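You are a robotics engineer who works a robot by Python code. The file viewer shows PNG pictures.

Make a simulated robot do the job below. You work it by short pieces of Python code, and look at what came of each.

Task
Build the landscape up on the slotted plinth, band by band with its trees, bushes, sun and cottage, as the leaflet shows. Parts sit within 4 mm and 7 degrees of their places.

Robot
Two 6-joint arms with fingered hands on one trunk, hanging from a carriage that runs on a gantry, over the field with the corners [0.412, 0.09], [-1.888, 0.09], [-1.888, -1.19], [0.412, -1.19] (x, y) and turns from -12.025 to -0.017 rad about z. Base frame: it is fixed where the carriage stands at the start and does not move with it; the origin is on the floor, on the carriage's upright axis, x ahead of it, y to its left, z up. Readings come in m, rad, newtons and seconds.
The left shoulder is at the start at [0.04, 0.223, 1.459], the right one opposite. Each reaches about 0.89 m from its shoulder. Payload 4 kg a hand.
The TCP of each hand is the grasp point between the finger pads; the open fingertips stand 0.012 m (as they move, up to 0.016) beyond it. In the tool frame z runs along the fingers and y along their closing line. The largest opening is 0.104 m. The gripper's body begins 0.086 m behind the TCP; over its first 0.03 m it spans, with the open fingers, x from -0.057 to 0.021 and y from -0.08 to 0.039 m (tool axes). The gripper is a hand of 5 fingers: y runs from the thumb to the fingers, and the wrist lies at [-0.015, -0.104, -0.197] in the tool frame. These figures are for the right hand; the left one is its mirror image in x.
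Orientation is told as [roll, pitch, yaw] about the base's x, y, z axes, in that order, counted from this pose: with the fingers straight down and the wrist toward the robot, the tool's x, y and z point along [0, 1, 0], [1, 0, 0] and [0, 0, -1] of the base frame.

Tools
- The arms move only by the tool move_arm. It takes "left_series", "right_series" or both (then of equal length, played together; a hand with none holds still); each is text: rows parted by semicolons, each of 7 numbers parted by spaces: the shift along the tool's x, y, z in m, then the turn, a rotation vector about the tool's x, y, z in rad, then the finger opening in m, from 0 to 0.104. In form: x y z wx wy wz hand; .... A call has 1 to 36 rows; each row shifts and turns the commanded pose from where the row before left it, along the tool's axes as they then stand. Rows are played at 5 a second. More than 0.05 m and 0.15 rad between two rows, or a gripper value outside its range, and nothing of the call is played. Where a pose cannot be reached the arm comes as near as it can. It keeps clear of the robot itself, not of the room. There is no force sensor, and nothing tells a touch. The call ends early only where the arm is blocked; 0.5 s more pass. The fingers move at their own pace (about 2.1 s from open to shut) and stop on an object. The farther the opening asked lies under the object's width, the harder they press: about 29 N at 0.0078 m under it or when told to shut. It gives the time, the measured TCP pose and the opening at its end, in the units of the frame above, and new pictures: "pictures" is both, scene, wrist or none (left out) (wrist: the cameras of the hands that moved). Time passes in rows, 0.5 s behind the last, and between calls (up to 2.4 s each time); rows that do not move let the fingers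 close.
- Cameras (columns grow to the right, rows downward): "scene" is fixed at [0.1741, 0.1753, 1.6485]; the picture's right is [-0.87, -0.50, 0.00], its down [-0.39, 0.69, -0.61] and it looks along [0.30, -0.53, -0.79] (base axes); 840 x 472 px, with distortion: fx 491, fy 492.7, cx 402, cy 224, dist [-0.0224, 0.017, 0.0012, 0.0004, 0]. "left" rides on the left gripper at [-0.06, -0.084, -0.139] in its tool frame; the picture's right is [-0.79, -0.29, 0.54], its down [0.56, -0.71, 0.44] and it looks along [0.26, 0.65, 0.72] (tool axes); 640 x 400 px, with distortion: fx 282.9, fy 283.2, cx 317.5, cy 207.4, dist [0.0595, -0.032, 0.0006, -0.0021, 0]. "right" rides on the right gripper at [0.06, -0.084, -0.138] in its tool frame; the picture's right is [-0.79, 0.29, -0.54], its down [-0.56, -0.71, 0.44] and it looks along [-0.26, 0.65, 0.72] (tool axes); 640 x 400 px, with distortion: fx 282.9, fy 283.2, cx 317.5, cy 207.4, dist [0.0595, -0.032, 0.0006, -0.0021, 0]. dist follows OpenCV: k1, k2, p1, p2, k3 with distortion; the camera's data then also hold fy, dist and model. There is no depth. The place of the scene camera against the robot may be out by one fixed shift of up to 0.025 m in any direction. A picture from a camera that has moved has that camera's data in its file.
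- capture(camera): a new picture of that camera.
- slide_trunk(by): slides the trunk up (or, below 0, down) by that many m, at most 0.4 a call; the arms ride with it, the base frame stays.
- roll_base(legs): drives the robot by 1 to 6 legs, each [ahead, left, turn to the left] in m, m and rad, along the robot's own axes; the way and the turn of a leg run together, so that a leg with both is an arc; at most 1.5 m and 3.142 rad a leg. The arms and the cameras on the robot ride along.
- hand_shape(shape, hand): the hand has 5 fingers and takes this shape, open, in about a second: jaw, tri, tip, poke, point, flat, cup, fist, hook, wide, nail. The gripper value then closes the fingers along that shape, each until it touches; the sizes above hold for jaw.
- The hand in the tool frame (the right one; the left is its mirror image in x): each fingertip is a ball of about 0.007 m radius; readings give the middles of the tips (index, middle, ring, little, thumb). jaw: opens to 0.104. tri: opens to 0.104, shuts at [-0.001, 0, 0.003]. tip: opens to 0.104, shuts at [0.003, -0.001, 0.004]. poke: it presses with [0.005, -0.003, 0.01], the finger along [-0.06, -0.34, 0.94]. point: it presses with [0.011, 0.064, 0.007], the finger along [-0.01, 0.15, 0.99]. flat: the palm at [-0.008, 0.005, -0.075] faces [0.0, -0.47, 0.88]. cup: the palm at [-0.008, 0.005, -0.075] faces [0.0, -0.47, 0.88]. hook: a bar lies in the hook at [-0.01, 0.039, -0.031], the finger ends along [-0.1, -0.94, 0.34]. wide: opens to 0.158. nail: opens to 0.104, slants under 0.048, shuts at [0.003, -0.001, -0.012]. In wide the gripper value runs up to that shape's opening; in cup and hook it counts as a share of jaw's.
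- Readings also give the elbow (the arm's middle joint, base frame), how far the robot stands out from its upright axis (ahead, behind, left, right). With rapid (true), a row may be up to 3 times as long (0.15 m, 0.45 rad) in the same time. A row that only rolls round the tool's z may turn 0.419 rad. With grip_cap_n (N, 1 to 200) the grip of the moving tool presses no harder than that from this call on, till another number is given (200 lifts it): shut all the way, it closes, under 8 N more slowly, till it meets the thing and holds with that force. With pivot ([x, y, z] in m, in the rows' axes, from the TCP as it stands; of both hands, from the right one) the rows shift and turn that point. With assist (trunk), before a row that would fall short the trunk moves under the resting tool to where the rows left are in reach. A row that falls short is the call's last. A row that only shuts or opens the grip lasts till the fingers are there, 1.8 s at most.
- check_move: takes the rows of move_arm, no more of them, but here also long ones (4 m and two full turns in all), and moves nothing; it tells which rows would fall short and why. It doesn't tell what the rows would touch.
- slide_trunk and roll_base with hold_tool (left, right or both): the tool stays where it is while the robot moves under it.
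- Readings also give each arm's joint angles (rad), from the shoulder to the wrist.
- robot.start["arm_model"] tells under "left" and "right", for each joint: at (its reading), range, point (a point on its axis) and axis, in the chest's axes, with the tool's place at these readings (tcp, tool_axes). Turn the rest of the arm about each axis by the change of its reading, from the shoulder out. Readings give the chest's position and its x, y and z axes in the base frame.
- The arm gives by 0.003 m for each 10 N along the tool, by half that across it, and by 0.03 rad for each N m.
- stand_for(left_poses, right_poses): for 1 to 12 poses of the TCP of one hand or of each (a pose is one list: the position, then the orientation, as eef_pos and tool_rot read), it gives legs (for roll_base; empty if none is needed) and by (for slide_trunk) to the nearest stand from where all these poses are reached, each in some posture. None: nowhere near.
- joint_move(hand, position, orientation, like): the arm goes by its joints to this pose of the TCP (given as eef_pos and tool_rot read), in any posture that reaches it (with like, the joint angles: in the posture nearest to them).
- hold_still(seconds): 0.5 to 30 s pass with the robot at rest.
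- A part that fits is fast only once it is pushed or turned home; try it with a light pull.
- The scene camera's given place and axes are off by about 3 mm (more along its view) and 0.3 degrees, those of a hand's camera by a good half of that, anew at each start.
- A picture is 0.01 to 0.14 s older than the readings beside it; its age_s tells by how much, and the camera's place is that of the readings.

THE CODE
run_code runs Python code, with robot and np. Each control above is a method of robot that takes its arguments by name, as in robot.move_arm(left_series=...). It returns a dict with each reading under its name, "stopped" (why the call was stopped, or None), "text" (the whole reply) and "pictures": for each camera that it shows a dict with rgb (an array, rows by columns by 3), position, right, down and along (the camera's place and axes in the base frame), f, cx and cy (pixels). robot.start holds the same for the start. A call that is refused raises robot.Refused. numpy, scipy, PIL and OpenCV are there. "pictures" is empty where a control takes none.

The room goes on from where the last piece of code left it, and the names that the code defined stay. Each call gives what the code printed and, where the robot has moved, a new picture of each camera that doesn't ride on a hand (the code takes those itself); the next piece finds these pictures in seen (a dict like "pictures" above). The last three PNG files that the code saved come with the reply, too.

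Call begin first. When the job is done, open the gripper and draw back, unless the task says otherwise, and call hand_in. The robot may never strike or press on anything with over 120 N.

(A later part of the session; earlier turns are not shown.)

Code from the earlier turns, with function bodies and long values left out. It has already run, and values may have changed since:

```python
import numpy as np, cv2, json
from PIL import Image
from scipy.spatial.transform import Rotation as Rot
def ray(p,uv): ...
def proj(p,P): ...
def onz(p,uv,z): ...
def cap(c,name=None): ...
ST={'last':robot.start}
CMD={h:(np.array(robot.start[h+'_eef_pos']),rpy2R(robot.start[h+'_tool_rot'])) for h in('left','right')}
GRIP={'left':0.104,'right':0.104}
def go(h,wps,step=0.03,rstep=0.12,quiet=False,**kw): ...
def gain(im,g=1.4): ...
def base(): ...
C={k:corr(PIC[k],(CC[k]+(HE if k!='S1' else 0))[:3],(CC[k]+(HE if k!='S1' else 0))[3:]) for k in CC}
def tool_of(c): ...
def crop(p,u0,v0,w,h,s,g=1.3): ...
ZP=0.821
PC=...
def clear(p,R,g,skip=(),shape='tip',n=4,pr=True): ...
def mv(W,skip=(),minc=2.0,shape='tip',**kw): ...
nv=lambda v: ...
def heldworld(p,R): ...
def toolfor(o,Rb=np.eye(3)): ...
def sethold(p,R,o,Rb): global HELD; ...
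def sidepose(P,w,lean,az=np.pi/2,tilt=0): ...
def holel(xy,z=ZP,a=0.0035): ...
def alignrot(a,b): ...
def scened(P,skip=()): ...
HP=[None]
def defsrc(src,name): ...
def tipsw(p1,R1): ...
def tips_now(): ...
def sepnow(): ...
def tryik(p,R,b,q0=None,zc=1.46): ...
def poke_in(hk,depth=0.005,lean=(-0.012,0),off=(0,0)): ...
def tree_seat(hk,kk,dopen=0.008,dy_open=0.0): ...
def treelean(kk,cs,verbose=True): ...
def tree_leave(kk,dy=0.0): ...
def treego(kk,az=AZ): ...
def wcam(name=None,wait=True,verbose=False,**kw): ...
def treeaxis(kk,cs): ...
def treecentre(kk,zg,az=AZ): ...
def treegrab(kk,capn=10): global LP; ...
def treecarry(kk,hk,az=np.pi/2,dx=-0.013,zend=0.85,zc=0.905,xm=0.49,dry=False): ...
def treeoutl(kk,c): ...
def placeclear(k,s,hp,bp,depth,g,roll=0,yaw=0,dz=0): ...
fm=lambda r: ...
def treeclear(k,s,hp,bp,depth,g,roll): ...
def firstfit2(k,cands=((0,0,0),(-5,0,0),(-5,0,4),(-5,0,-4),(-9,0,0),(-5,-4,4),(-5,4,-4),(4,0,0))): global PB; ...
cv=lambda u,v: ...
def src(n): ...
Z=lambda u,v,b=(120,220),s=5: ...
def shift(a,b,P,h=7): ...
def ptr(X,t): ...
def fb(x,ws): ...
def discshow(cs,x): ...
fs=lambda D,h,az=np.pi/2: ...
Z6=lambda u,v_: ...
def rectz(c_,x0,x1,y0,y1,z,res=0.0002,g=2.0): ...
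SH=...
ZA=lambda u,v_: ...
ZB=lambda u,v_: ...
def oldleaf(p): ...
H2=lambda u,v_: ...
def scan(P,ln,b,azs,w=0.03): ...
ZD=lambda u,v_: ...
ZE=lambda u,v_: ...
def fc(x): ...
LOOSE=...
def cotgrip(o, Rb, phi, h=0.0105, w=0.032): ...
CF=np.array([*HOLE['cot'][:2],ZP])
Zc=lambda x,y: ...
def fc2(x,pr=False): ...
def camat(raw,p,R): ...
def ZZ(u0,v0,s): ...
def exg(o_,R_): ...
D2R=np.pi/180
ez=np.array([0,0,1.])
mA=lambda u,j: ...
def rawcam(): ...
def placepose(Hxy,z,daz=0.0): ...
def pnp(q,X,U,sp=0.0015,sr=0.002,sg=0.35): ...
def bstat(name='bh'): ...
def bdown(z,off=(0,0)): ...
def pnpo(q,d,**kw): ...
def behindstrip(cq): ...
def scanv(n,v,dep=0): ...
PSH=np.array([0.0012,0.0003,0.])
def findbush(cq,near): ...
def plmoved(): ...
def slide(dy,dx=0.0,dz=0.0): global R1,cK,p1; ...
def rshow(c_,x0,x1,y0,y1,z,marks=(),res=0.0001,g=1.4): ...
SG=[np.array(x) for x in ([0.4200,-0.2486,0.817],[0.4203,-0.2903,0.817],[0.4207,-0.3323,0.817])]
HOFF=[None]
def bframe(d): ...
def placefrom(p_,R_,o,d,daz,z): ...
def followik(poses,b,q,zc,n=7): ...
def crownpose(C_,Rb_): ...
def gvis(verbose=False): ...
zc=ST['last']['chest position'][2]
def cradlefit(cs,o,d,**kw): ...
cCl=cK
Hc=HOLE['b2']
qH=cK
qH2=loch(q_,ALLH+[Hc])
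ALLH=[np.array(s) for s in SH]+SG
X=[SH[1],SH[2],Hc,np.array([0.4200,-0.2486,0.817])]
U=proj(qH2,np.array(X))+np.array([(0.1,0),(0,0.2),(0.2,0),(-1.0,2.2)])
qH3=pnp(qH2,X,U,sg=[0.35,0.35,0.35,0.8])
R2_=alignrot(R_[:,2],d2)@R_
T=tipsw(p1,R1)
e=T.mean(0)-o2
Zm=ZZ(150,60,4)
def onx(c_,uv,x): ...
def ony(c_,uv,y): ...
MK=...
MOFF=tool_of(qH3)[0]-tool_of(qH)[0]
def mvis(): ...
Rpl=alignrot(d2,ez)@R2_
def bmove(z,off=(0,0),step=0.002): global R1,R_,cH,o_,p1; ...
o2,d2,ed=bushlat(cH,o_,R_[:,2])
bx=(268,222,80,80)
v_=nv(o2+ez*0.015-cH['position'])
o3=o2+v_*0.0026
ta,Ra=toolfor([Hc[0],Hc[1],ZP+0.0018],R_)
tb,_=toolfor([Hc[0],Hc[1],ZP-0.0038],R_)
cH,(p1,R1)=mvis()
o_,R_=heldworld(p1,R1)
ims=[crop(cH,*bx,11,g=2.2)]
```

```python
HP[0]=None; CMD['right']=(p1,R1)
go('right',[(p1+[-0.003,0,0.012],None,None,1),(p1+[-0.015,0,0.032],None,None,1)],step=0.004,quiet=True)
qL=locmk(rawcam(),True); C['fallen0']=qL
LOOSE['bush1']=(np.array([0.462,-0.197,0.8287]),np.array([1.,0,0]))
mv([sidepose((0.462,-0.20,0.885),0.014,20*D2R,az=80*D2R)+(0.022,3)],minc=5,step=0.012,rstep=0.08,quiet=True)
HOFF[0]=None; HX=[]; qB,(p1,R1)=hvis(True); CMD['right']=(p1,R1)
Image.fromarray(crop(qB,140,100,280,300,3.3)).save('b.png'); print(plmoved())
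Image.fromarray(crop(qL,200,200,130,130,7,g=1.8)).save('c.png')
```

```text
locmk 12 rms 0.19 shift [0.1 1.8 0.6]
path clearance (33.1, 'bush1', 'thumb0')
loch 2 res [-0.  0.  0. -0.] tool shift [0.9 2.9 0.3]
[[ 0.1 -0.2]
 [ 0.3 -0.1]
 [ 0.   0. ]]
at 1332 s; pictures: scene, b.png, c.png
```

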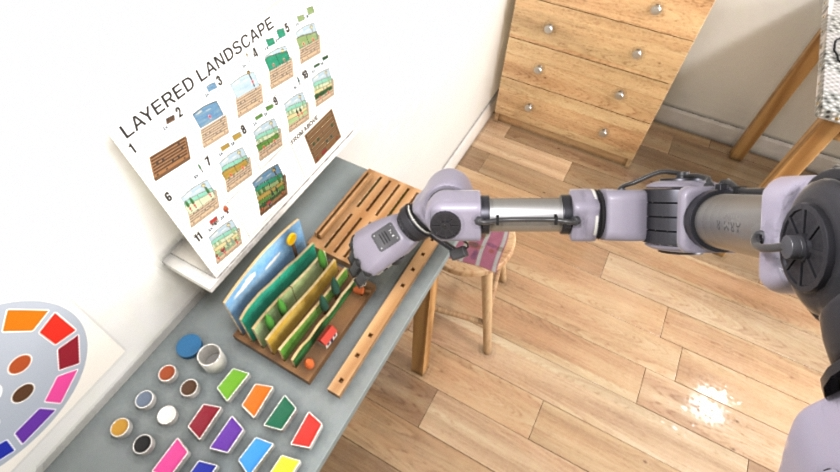

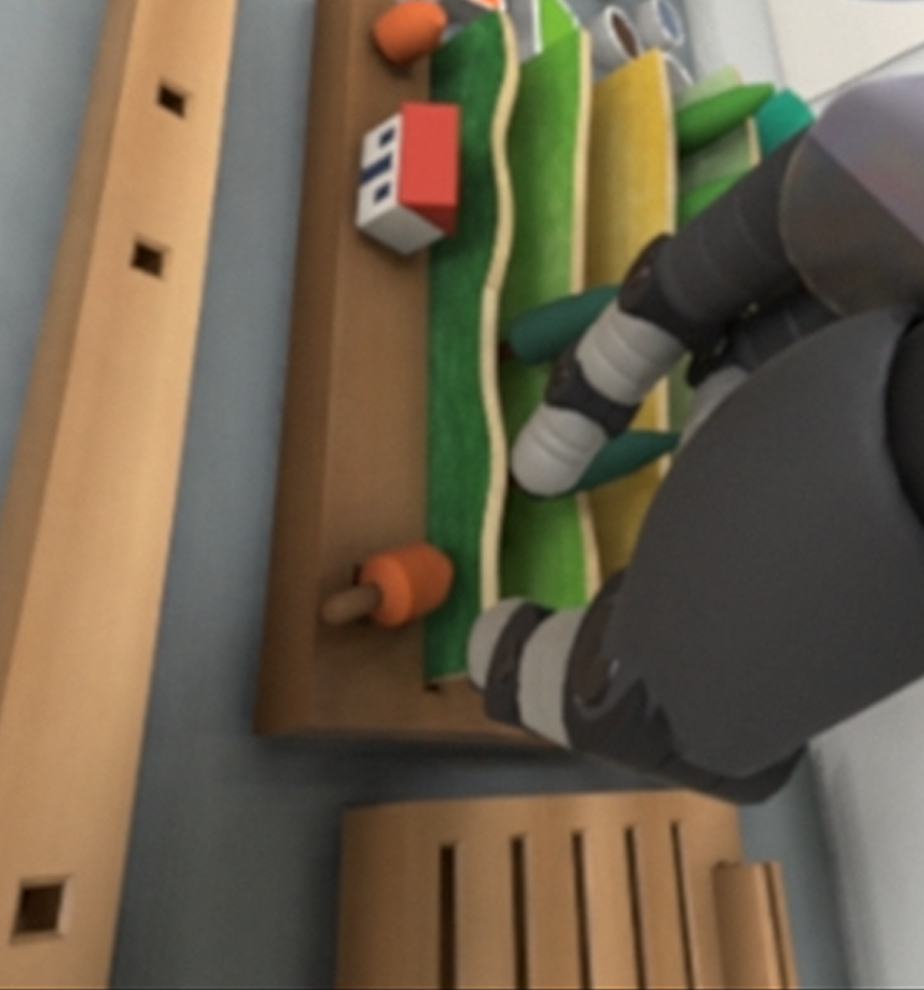

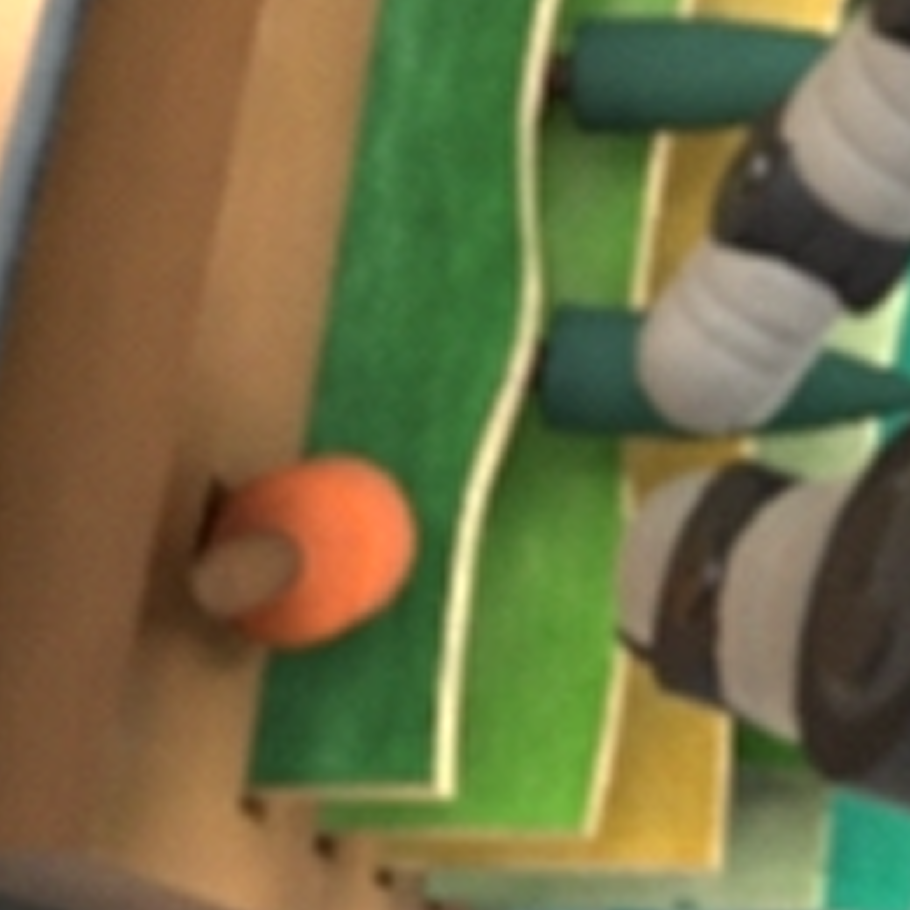

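```python
mv([sidepose((0.455,-0.215,0.895),0.015,10*D2R,az=40*D2R)+(None,),sidepose((0.455,-0.235,0.89),0.015,0,az=0)+(None,3)],minc=5,step=0.02,quiet=True)
HOFF[0]=None; qA,(p1,R1)=hvis(True); CMD['right']=(p1,R1)
qB=loch(qB,ALLH)
cg=findbush(qA,np.array([0.484,-0.194,0.8287])); dg=nv([np.cos(17*D2R),np.sin(17*D2R),0.0]); print(cg)
oL,dL,cc,eds=bushfit([qA,qB,qL],cg-dg*0.023,dg,so=(0.003,0.003,0.001),sd=0.2,sc=0.0004,rng=4)
print('crown',oL+dL*0.0215,np.degrees(np.arctan2(dL[1],dL[0])),np.degrees(np.arcsin(dL[2])),'top',oL+dL*0.0332); LOOSE['bush1']=(oL,dL)
Image.fromarray(np.hstack([bushshow(cc[i],oL,dL,eds[i],w=76,s=8,g=1.6) for i in range(3)])).save('c.png')
Image.fromarray(crop(qA,0,0,640,400,2.2)).save('b.png')
res=[]; hd=np.degrees(np.arctan2(dL[1],dL[0]))
for daz in (-6,0):
  for ln in (15,20,25,30,35):
    for h in (0.019,0.0205,0.022):
        P_=oL+dL*h; P_[2]=0.8295
        p_,R_=sidepose(P_,0.014,ln*D2R,az=(90+hd+daz)*D2R,tilt=2*D2R)
        print(daz,ln,h,clear(p_,R_,0.021,skip=('bush1','plinth'),pr=False)[:2])
```

```text
path clearance (42.8, 'd1', 'index0')
loch 4 res [ 0.   0.1  0.1 -0.1 -0.3  0.   0.1 -0.1] tool shift [-0.3  0.  -1.3]
loch 4 res [ 0.  -0.   0.  -0.  -0.1  0.   0.  -0. ] tool shift [-0.1  0.   0.2]
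[ 0.4826 -0.1915  0.8287]
bushfit o [ 0.463  -0.2011  0.8274] d [0.911  0.4101 0.0442] cam [ 0.1 -0.3 -0.3 -0.1  0.1 -0.2 -0.3 -0.1  0.1] n [(52, 0), (46, 0), (37, 0)] rms [0.63, 0.45, 0.24]
crown [ 0.4826 -0.1923  0.8283] 24.23914123010673 2.5312017159535167 top [ 0.4933 -0.1875  0.8288]
-6 15 0.019 [(5.8, 'd1', 'ring1'), (6.0, 'dgR', 'thumb0')]
-6 15 0.0205 [(4.3, 'd1', 'ring1'), (4.6, 'dgR', 'thumb0')]
-6 15 0.022 [(2.8, 'd1', 'ring1'), (3.3, 'dgR', 'thumb0')]
-6 20 0.019 [(5.9, 'dgR', 'thumb0'), (9.9, 'd1', 'little1')]
-6 20 0.0205 [(4.5, 'dgR', 'thumb0'), (8.9, 'd1', 'ring1')]
-6 20 0.022 [(3.2, 'dgR', 'thumb0'), (7.4, 'd1', 'ring1')]
-6 25 0.019 [(5.8, 'dgR', 'thumb0'), (14.2, 'd1', 'little1')]
-6 25 0.0205 [(4.4, 'dgR', 'thumb0'), (13.1, 'd1', 'little1')]
-6 25 0.022 [(3.0, 'dgR', 'thumb0'), (12.0, 'd1', 'little1')]
-6 30 0.019 [(5.6, 'dgR', 'thumb0'), (17.0, 'rack', 'thumb0')]
-6 30 0.0205 [(4.2, 'dgR', 'thumb0'), (17.0, 'rack', 'thumb0')]
-6 30 0.022 [(2.9, 'dgR', 'thumb0'), (16.7, 'd1', 'ring1')]
-6 35 0.019 [(5.4, 'dgR', 'thumb0'), (16.8, 'rack', 'thumb0')]
-6 35 0.0205 [(4.1, 'dgR', 'thumb0'), (16.7, 'rack', 'thumb0')]
-6 35 0.022 [(2.7, 'dgR', 'thumb0'), (16.7, 'rack', 'thumb0')]
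0 15 0.019 [(3.4, 'd1', 'little1'), (4.0, 'dgR', 'thumb0')]
0 15 0.0205 [(2.5, 'd1', 'little1'), (2.7, 'dgR', 'thumb0')]
0 15 0.022 [(1.3, 'dgR', 'thumb0'), (1.9, 'd1', 'little1')]
0 20 0.019 [(3.9, 'dgR', 'thumb0'), (7.8, 'd1', 'little1')]
0 20 0.0205 [(2.5, 'dgR', 'thumb0'), (6.7, 'd1', 'little1')]
0 20 0.022 [(1.2, 'dgR', 'thumb0'), (5.6, 'd1', 'little1')]
0 25 0.019 [(3.8, 'dgR', 'thumb0'), (13.1, 'd1', 'little1')]
0 25 0.0205 [(2.4, 'dgR', 'thumb0'), (11.8, 'd1', 'little1')]
0 25 0.022 [(1.0, 'dgR', 'thumb0'), (10.6, 'd1', 'little1')]
0 30 0.019 [(3.6, 'dgR', 'thumb0'), (16.3, 'rack', 'thumb0')]
0 30 0.0205 [(2.3, 'dgR', 'thumb0'), (16.4, 'rack', 'thumb0')]
0 30 0.022 [(0.9, 'dgR', 'thumb0'), (16.1, 'd1', 'little1')]
0 35 0.019 [(3.5, 'dgR', 'thumb0'), (16.0, 'rack', 'thumb0')]
0 35 0.0205 [(2.1, 'dgR', 'thumb0'), (16.0, 'rack', 'thumb0')]
0 35 0.022 [(0.7, 'dgR', 'thumb0'), (16.1, 'rack', 'thumb0')]
at 1335 s; pictures: scene, c.png, b.png
```

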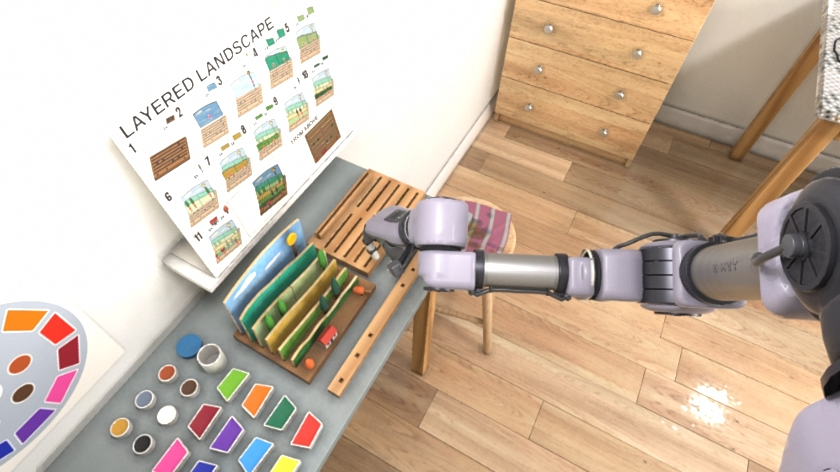

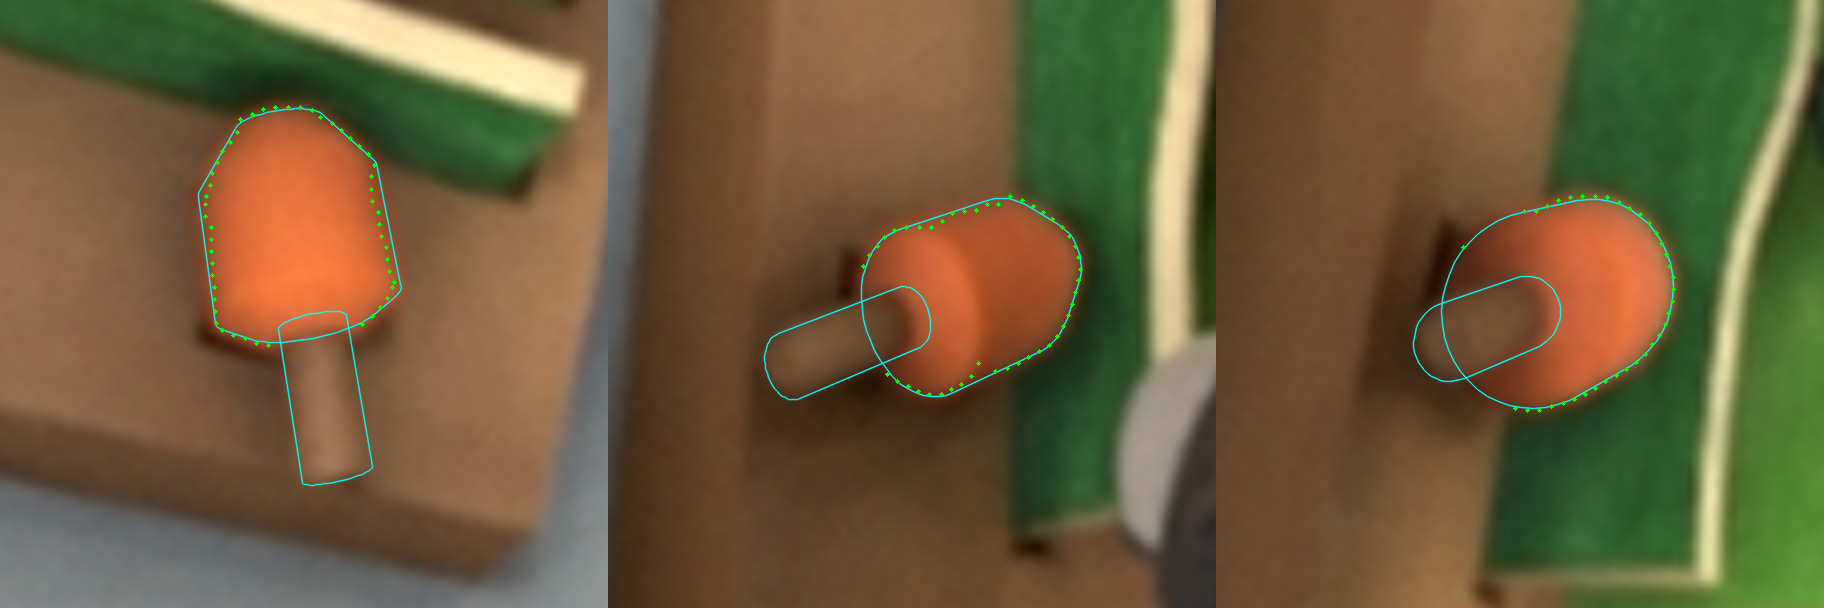

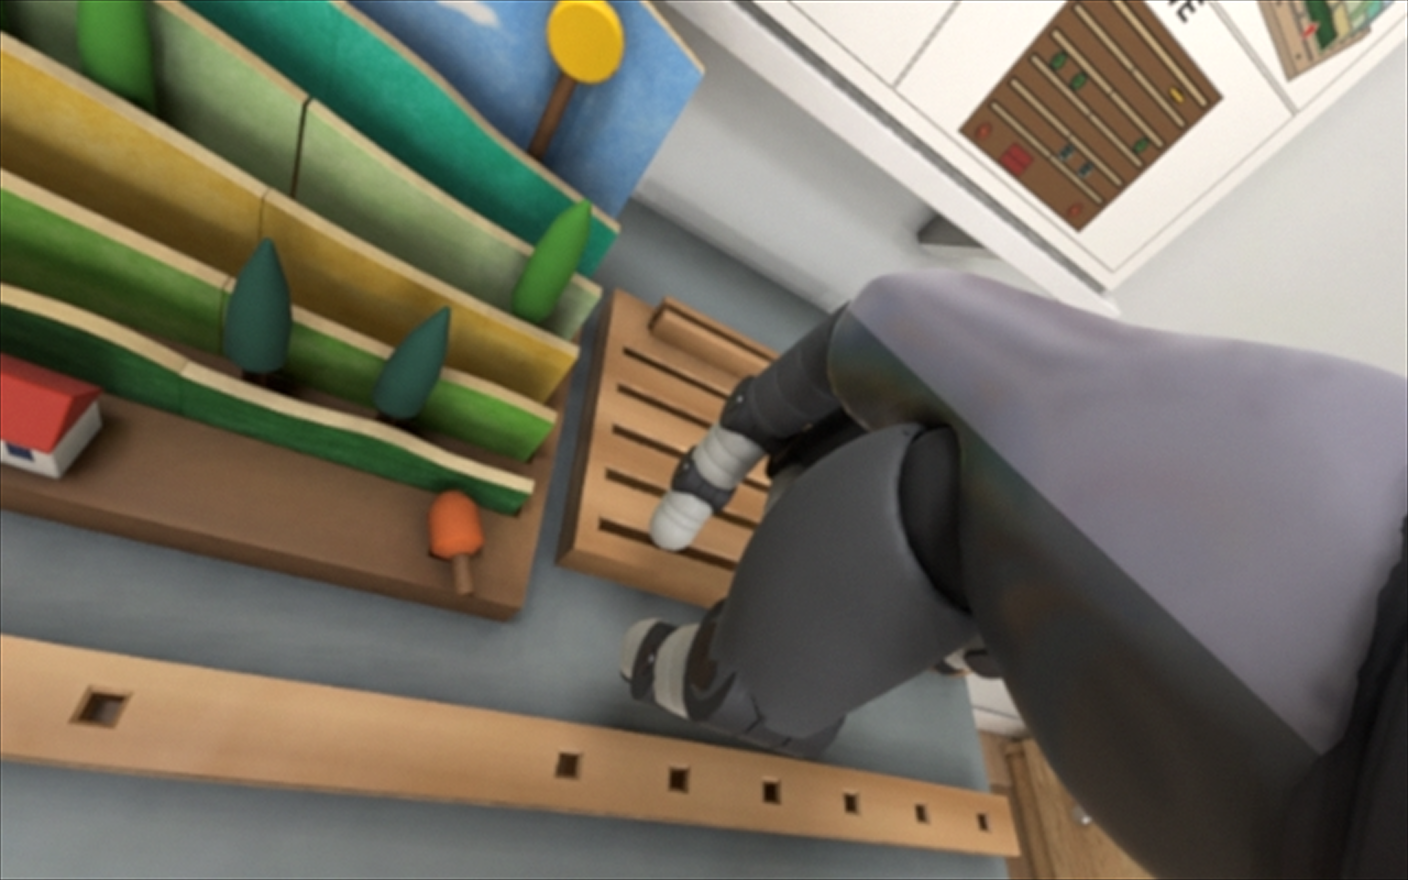

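```python
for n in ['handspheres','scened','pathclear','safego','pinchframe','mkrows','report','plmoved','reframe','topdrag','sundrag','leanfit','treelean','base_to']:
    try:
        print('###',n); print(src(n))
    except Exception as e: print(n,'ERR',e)
print(LOOSE, HP, ST['last']['text'])
Image.fromarray(gain(qL['rgb'],1.3)).resize((1280,800)).save('a.png')
Image.fromarray(bushshow(qL,oL,dL,w=100,s=9)).save('b.png')
```

```text
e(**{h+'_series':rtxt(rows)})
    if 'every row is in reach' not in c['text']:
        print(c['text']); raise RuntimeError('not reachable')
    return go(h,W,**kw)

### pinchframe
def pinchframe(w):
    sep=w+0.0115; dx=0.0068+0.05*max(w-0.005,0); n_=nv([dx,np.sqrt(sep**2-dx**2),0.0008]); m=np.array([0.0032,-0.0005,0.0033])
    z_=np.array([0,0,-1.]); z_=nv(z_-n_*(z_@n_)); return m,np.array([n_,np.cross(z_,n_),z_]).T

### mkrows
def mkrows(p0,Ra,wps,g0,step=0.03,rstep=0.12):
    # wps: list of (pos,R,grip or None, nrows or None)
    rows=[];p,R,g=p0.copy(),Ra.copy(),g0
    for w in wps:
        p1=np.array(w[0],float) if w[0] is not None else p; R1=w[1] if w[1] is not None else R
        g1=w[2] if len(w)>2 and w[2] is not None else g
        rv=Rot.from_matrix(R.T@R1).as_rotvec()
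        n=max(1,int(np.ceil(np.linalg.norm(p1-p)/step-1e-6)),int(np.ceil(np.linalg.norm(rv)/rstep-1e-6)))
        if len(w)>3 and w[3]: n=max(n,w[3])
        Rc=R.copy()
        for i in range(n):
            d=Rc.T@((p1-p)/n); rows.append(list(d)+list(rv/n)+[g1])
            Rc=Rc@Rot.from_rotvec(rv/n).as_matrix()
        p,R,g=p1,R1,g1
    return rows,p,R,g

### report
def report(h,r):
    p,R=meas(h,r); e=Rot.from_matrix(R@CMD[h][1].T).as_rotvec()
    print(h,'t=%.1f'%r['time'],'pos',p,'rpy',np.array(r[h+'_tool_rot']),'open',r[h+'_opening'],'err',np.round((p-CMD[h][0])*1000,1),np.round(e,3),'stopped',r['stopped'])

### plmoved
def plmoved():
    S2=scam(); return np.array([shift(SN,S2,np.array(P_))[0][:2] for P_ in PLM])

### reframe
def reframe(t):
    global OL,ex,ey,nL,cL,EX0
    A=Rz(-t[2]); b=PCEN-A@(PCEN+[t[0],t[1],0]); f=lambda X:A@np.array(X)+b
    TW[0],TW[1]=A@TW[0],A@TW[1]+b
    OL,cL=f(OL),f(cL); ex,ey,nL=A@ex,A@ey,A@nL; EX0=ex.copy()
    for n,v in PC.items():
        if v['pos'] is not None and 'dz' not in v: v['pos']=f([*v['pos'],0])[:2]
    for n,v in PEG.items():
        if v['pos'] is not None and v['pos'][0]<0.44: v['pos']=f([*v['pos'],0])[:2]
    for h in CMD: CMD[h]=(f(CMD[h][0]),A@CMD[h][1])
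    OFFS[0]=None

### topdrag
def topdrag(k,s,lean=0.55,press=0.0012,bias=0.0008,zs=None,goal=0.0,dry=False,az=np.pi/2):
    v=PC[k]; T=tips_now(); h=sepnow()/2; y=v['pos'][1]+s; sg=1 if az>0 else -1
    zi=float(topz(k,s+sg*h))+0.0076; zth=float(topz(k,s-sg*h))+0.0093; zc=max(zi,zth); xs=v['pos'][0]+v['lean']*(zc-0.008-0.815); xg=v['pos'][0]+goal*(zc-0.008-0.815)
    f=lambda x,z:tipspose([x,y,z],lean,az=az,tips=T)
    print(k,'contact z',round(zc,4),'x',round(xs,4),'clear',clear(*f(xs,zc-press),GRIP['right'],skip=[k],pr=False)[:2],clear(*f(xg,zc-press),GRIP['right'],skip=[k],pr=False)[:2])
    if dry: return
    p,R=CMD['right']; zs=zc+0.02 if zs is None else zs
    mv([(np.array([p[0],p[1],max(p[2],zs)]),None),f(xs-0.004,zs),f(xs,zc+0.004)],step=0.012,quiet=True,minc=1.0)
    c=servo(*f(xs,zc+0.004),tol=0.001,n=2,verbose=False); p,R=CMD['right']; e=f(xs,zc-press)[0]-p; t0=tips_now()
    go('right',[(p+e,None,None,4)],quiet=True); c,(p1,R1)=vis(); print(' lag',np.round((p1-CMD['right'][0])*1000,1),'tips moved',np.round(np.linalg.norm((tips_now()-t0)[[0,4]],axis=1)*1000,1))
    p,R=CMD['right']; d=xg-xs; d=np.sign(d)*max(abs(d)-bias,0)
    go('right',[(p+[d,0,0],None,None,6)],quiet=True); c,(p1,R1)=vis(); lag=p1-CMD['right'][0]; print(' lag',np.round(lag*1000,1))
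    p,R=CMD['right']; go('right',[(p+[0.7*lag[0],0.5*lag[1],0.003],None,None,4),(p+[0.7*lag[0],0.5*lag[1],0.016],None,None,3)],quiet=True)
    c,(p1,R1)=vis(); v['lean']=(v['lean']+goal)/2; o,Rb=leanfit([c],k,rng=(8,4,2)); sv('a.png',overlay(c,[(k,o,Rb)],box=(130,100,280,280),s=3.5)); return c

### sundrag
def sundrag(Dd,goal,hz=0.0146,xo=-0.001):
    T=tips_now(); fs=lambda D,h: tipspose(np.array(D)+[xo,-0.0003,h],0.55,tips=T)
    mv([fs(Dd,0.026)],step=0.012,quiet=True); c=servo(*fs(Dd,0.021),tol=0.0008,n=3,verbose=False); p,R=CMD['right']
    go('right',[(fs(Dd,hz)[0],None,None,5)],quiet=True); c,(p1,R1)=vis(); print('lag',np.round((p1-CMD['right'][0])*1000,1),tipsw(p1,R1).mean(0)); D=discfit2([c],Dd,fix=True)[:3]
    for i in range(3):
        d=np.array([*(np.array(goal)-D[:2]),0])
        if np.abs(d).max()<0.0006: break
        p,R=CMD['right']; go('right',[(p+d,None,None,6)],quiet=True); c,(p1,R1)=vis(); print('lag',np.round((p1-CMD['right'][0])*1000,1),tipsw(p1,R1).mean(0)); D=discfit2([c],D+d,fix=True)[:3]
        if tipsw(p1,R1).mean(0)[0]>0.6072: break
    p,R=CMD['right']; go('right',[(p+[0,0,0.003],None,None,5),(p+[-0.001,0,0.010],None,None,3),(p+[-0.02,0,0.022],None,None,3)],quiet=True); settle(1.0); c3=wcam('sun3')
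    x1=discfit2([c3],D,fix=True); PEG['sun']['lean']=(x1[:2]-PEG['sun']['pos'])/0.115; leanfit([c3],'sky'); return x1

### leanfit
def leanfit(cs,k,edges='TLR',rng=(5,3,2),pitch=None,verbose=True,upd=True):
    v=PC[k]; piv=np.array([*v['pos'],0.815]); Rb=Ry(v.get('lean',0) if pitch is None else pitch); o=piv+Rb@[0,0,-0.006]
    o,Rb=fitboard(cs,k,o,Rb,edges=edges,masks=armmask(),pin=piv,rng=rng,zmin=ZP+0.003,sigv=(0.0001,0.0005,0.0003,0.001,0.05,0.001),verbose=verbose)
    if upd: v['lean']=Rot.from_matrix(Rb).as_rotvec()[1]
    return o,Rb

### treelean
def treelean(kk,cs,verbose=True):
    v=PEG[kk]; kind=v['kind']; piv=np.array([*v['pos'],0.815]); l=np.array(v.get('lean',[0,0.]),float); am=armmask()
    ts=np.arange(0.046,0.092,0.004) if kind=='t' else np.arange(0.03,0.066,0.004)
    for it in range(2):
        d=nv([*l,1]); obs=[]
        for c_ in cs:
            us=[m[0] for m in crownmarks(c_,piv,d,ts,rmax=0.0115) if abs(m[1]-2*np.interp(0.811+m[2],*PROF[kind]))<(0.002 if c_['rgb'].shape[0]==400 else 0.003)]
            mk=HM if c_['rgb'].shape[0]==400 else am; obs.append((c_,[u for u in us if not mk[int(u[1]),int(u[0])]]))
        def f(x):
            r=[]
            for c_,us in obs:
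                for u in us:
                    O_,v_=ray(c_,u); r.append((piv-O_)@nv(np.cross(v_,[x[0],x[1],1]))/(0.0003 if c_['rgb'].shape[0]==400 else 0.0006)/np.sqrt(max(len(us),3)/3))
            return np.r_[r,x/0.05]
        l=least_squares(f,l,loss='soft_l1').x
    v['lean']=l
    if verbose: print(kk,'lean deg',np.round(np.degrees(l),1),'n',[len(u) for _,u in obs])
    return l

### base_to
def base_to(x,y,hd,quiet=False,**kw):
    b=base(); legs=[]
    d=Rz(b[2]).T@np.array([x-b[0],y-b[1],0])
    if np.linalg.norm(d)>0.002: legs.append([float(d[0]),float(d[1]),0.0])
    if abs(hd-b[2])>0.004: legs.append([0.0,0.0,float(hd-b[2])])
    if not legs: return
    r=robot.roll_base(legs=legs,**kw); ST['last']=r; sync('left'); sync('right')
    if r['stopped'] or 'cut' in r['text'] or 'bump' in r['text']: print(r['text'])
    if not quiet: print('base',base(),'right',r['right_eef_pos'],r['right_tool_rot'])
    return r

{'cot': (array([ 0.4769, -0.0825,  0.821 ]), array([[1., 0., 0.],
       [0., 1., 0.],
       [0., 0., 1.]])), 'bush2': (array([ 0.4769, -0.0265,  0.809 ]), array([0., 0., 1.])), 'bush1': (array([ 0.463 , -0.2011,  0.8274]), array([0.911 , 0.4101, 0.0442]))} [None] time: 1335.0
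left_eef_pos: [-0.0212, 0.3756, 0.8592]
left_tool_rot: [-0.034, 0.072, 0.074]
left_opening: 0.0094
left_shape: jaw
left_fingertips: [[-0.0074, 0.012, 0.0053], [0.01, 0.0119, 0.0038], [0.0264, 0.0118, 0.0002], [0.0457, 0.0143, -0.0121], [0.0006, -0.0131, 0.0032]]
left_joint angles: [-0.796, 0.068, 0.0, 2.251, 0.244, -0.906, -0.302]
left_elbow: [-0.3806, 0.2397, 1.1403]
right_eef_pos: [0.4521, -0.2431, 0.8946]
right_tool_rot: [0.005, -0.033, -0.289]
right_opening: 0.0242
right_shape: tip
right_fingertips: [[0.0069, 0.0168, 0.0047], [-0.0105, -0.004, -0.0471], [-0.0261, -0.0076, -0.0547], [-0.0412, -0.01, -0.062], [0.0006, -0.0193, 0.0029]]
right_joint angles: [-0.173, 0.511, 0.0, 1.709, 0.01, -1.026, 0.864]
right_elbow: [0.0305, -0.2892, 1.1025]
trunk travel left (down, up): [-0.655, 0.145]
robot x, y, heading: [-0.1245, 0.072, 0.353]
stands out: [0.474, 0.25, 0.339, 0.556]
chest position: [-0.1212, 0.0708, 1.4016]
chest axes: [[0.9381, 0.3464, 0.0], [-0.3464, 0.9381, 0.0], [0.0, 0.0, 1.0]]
at 1335 s; pictures: a.png, b.png
```

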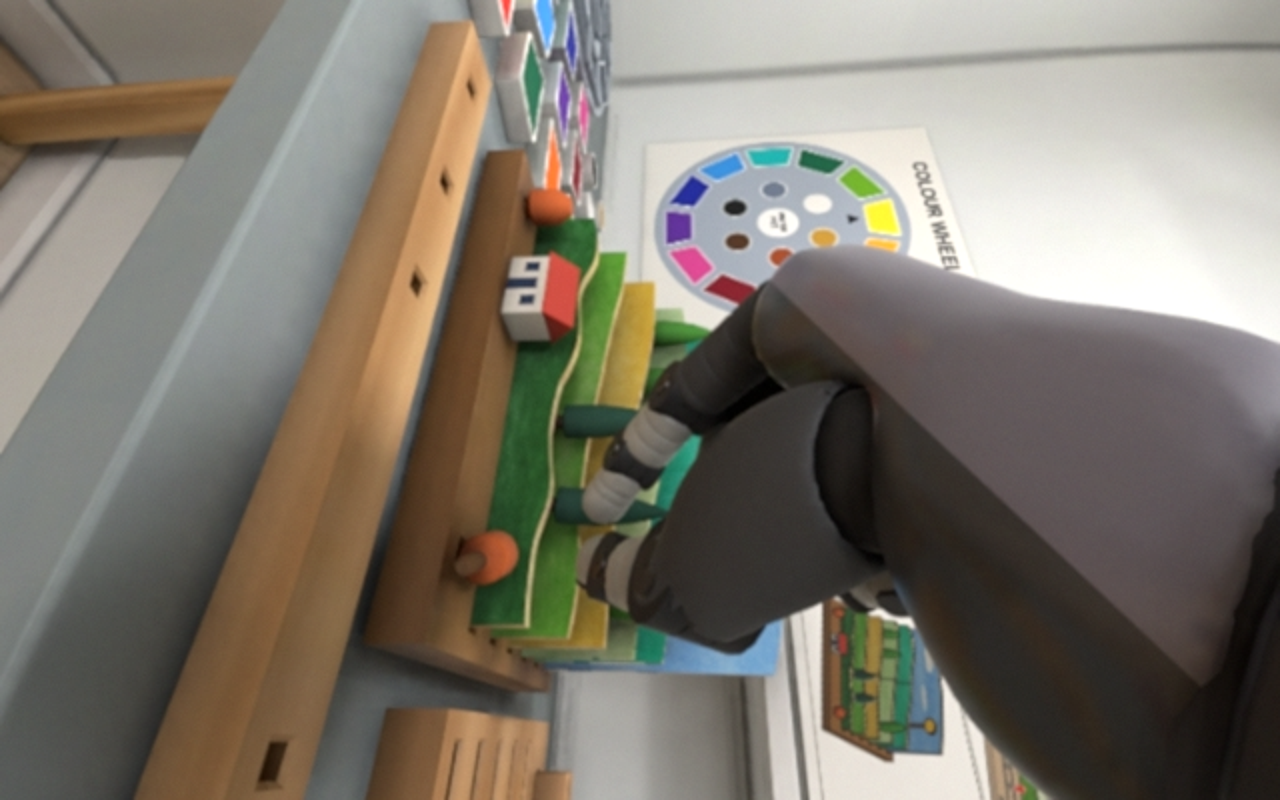

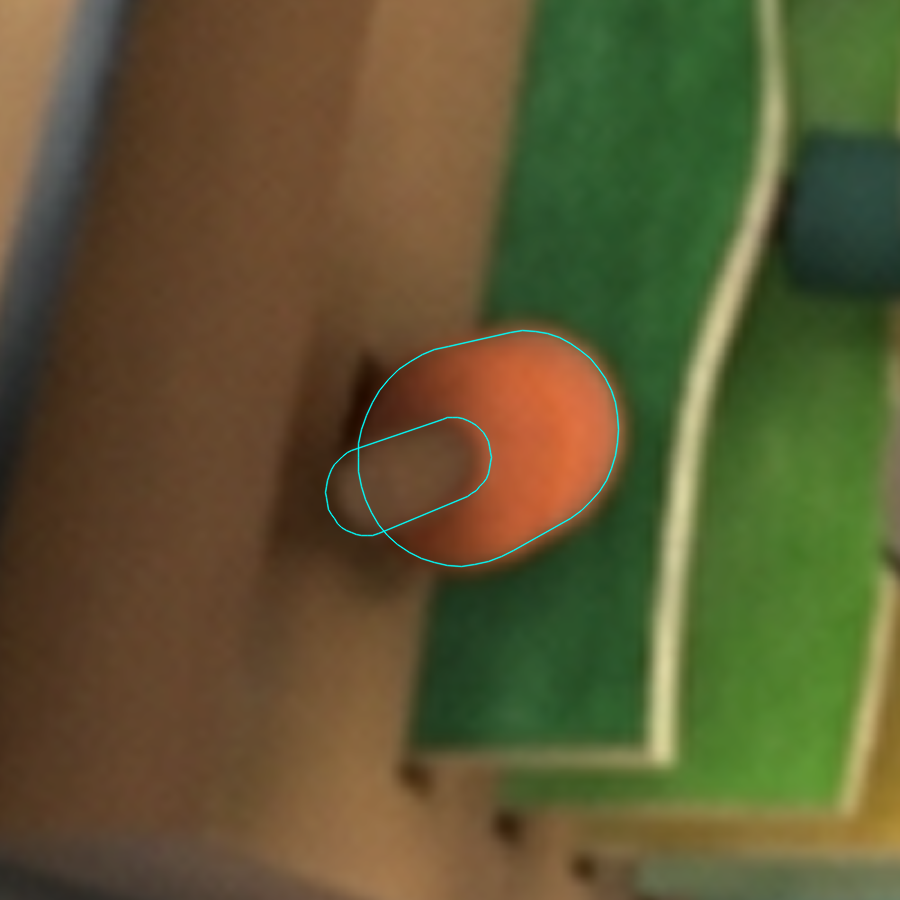

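```python
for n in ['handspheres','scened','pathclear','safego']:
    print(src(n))
c=cap('scene'); Image.fromarray(gain(c['rgb'],1.2)).resize((1680,944)).save('a.png')
Image.fromarray(np.hstack([bushshow(q_,oL,dL,w=100,s=7) for q_ in (qA,qB)])).save('b.png')
```

```text
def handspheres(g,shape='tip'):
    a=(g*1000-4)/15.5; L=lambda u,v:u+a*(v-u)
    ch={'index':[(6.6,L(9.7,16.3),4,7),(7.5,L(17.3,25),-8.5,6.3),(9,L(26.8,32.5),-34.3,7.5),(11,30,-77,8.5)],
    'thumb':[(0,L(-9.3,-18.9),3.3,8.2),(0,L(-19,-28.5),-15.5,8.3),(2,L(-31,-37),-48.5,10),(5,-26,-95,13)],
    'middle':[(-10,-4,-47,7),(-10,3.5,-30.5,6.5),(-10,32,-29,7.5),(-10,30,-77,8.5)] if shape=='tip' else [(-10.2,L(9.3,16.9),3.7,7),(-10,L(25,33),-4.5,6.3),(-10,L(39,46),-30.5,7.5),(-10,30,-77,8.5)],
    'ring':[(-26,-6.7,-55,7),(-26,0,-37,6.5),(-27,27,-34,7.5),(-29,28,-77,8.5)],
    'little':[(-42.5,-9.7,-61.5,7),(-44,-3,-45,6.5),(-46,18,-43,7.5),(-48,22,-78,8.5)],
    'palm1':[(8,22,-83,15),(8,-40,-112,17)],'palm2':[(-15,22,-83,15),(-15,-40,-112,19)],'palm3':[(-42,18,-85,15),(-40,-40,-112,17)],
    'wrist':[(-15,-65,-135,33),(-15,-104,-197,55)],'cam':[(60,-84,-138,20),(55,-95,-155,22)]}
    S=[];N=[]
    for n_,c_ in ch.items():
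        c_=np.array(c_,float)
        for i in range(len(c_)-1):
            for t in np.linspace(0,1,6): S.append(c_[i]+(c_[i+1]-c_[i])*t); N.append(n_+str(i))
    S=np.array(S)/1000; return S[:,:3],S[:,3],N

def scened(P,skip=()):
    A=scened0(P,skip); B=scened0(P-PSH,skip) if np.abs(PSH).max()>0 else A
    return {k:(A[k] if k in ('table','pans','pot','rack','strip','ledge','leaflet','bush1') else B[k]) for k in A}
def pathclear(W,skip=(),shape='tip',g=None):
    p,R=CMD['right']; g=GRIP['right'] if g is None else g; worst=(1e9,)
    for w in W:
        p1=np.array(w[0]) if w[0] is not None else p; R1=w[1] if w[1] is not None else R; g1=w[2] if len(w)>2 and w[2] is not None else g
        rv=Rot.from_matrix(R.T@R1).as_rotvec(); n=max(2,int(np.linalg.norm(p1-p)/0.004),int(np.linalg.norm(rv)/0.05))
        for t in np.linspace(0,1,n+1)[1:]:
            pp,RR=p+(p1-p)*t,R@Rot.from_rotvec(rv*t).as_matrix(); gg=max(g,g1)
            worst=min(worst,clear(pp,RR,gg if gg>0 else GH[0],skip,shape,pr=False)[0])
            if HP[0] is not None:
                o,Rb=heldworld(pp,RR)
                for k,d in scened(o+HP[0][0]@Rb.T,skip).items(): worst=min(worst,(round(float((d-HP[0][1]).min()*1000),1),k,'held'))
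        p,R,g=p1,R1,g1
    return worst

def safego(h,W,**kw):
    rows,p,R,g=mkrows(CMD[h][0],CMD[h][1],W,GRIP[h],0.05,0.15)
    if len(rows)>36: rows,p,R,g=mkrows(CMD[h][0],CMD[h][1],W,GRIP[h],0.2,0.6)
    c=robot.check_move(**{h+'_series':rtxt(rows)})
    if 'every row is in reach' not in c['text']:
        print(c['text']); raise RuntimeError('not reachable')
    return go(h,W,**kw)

at 1335 s; pictures: a.png, b.png
```

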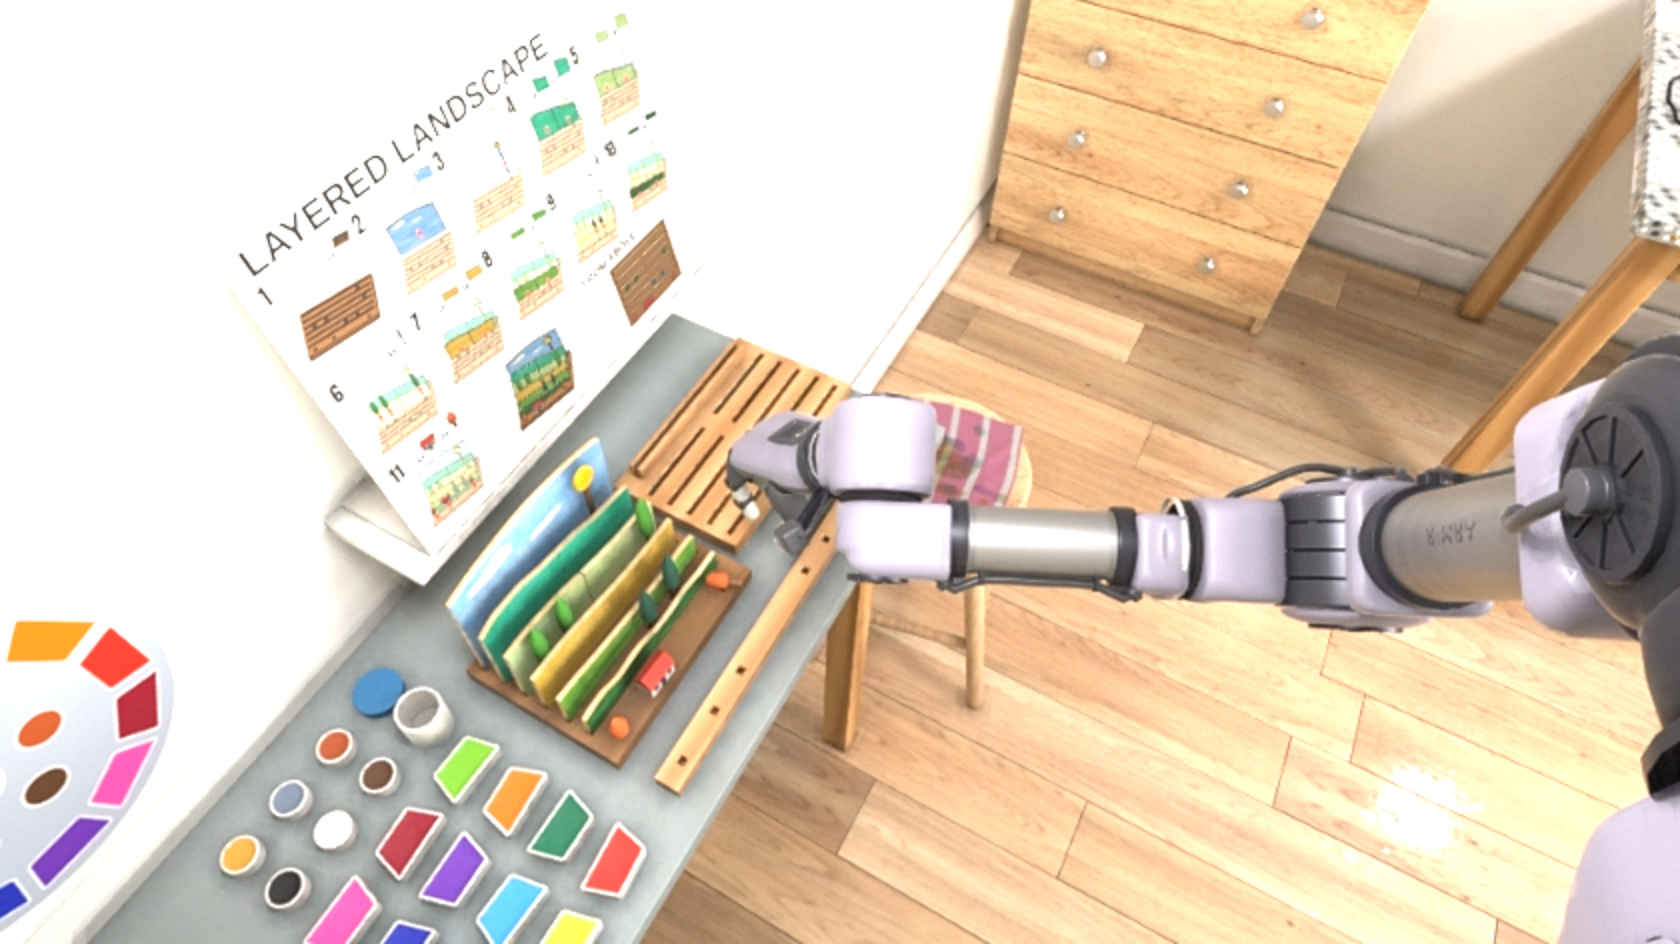

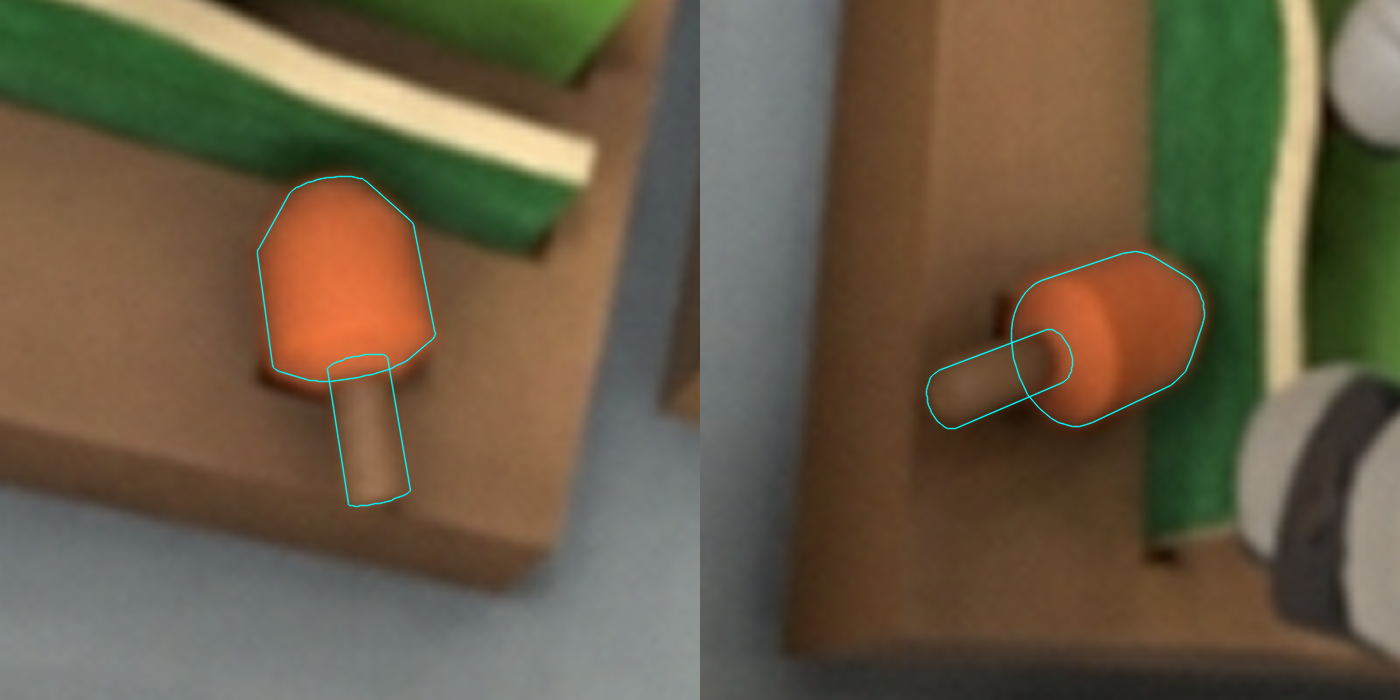

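```python
print(base(), zc, PC['dgR'], GRIP)
q_now=np.array(ST['last']['right_joint angles'])
for az in (102,108,114):
  for LN in (15,25,35):
    for h in (0.019,0.0205):
        P=oL+dL*h; P[2]=0.8290
        p,R=sidepose(P,0.0154,LN*D2R,az=az*D2R,tilt=0)
        print(az,LN,h,clear(p,R,0.021,skip=['bush1','plinth'],pr=False)[:2],tryik(p,R,base(),zc=1.40))
print(list(scened(np.array([[0.5,0,0.9]])).keys()))
```

```text
[-0.1212  0.0708  0.3537] 1.4016 {'x': 0.5034, 'y': -0.2982, 'L': 0.0994, 'top': array([0.8393, 0.8383, 0.8383, 0.8391, 0.8408, 0.8416, 0.8403, 0.8383, 0.8373, 0.8376, 0.8383]), 'band': 'dg', 'side': -1, 'pos': array([ 0.499 , -0.1625]), 'dest': array([ 0.499 , -0.1625]), 'dz': 0.0023, 'lean': np.float64(0.058924026878851454)} {'left': 0.01, 'right': 0.022}
102 15 0.019 [(5.1, 'd1', 'ring1'), (7.8, 'dgR', 'thumb0')] (array([ 0.2 ,  0.62,  0.  ,  1.13,  1.38, -1.16, -1.72]), np.float64(0.0), 0.85)
102 15 0.0205 [(3.6, 'd1', 'ring1'), (6.5, 'dgR', 'thumb0')] (array([ 0.21,  0.62,  0.  ,  1.13,  1.38, -1.16, -1.72]), np.float64(0.0), 0.85)
102 25 0.019 [(7.6, 'dgR', 'thumb0'), (13.7, 'd1', 'ring1')] (array([ 0.09,  0.66,  0.  ,  1.22,  1.53, -0.99, -1.86]), np.float64(0.0), 1.02)
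102 25 0.0205 [(6.2, 'dgR', 'thumb0'), (12.3, 'd1', 'ring1')] (array([ 0.09,  0.65,  0.  ,  1.22,  1.52, -0.99, -1.86]), np.float64(0.0), 1.01)
102 35 0.019 [(7.3, 'dgR', 'thumb0'), (17.1, 'rack', 'thumb0')] (array([ 0.  ,  0.68,  0.  ,  1.25,  1.72, -0.85, -2.09]), np.float64(0.0), 0.91)
102 35 0.0205 [(5.9, 'dgR', 'thumb0'), (17.1, 'rack', 'thumb0')] (array([ 0.01,  0.68,  0.  ,  1.25,  1.71, -0.85, -2.09]), np.float64(0.0), 0.91)
108 15 0.019 [(5.8, 'dgR', 'thumb0'), (6.1, 'd1', 'ring1')] (array([ 0.27,  0.61,  0.  ,  1.04,  1.38, -1.26, -1.84]), np.float64(0.0), 0.75)
108 15 0.0205 [(4.4, 'dgR', 'thumb0'), (4.6, 'd1', 'ring1')] (array([ 0.28,  0.61,  0.  ,  1.04,  1.38, -1.26, -1.84]), np.float64(0.0), 0.75)
108 25 0.019 [(5.6, 'dgR', 'thumb0'), (15.2, 'd1', 'ring1')] (array([ 0.15,  0.65,  0.  ,  1.13,  1.55, -1.1 , -1.98]), np.float64(0.0), 0.9)
108 25 0.0205 [(4.2, 'dgR', 'thumb0'), (13.7, 'd1', 'ring1')] (array([ 0.16,  0.65,  0.  ,  1.13,  1.54, -1.11, -1.98]), np.float64(0.0), 0.9)
108 35 0.019 [(5.3, 'dgR', 'thumb0'), (16.1, 'rack', 'thumb0')] (array([ 0.07,  0.68,  0.  ,  1.16,  1.74, -0.98, -2.2 ]), np.float64(0.0), 0.8)
108 35 0.0205 [(3.9, 'dgR', 'thumb0'), (16.0, 'rack', 'thumb0')] (array([ 0.08,  0.68,  0.  ,  1.15,  1.74, -0.99, -2.2 ]), np.float64(0.0), 0.8)
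114 15 0.019 [(3.8, 'dgR', 'thumb0'), (4.5, 'd1', 'little1')] (array([ 0.35,  0.6 ,  0.  ,  0.94,  1.36, -1.35, -1.96]), np.float64(0.0), 0.66)
114 15 0.0205 [(2.5, 'dgR', 'thumb0'), (3.7, 'd1', 'little1')] (array([ 0.35,  0.59,  0.  ,  0.93,  1.36, -1.35, -1.96]), np.float64(0.0), 0.66)
114 25 0.019 [(3.6, 'dgR', 'thumb0'), (13.7, 'd1', 'little1')] (array([ 0.23,  0.64,  0.  ,  1.03,  1.54, -1.22, -2.1 ]), np.float64(0.0), 0.79)
114 25 0.0205 [(2.2, 'dgR', 'thumb0'), (12.5, 'd1', 'little1')] (array([ 0.24,  0.64,  0.  ,  1.03,  1.54, -1.22, -2.1 ]), np.float64(0.0), 0.79)
114 35 0.019 [(3.3, 'dgR', 'thumb0'), (15.3, 'rack', 'thumb0')] (array([ 0.23,  0.61,  0.  ,  0.55, -1.29,  1.2 ,  0.37]), np.float64(0.0), 0.51)
114 35 0.0205 [(2.0, 'dgR', 'thumb0'), (15.2, 'rack', 'thumb0')] (array([ 0.16,  0.67,  0.  ,  1.04,  1.73, -1.12, -2.3 ]), np.float64(0.0), 0.7)
['table', 'pans', 'pot', 'plinth', 'rack', 'strip', 'ledge', 'leaflet', 'sky', 'tealL', 'tealR', 'lgL', 'lgR', 'yelL', 'yelR', 'grnL', 'grnR', 'dgL', 'dgR', 'sun', 't1', 't2', 't3', 'd1', 'd2', 'cot', 'bush2', 'bush1']
at 1335 s; pictures: none, as the robot has not moved
```

```python
AZ=109*D2R; LNp=25*D2R; Pp=oL+dL*0.020
f=lambda z,P=None: sidepose([*(Pp if P is None else P)[:2],z],0.0154,LNp,az=AZ)
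W=[sidepose((0.46,-0.225,0.885),0.0154,12*D2R,az=55*D2R), sidepose((0.470,-0.197,0.875),0.0154,LNp,az=AZ), sidepose((Pp[0]-0.004,Pp[1],0.853),0.0154,LNp,az=AZ)]
mv(W,step=0.015,rstep=0.1,minc=3)
q1=rawcam(); q2=loch(q1,ALLH,verbose=True); print(q2['ny'],tool_of(q2)[0]-tool_of(q1)[0], tool_of(q1)[0]-CMD['right'][0])
q3=locmk(dict(q1),True); print(q3['ny'])
Image.fromarray(gain(q1['rgb'],1.3)).resize((1280,800)).save('a.png')
Image.fromarray(np.hstack([bushshow(q_,oL,dL,w=110,s=6) for q_ in (q1,q2)])).save('b.png')
```

```text
path clearance (13.5, 'bush1', 'thumb0')
right t=1339.8 pos [ 0.4787 -0.1933  0.8564] rpy [-0.41  -0.146  1.649] open 0.0242 err [-0.2 -0.5 -0.9] [ 0.004  0.006 -0.006] stopped None
loch 2 res [-0.1 -0.   0.1 -0. ] tool shift [0.6 3.  0.2]
2 [0.0006 0.003  0.0002] [-0.0013 -0.0002 -0.0008]
0
at 1340 s; pictures: scene, a.png, b.png
```

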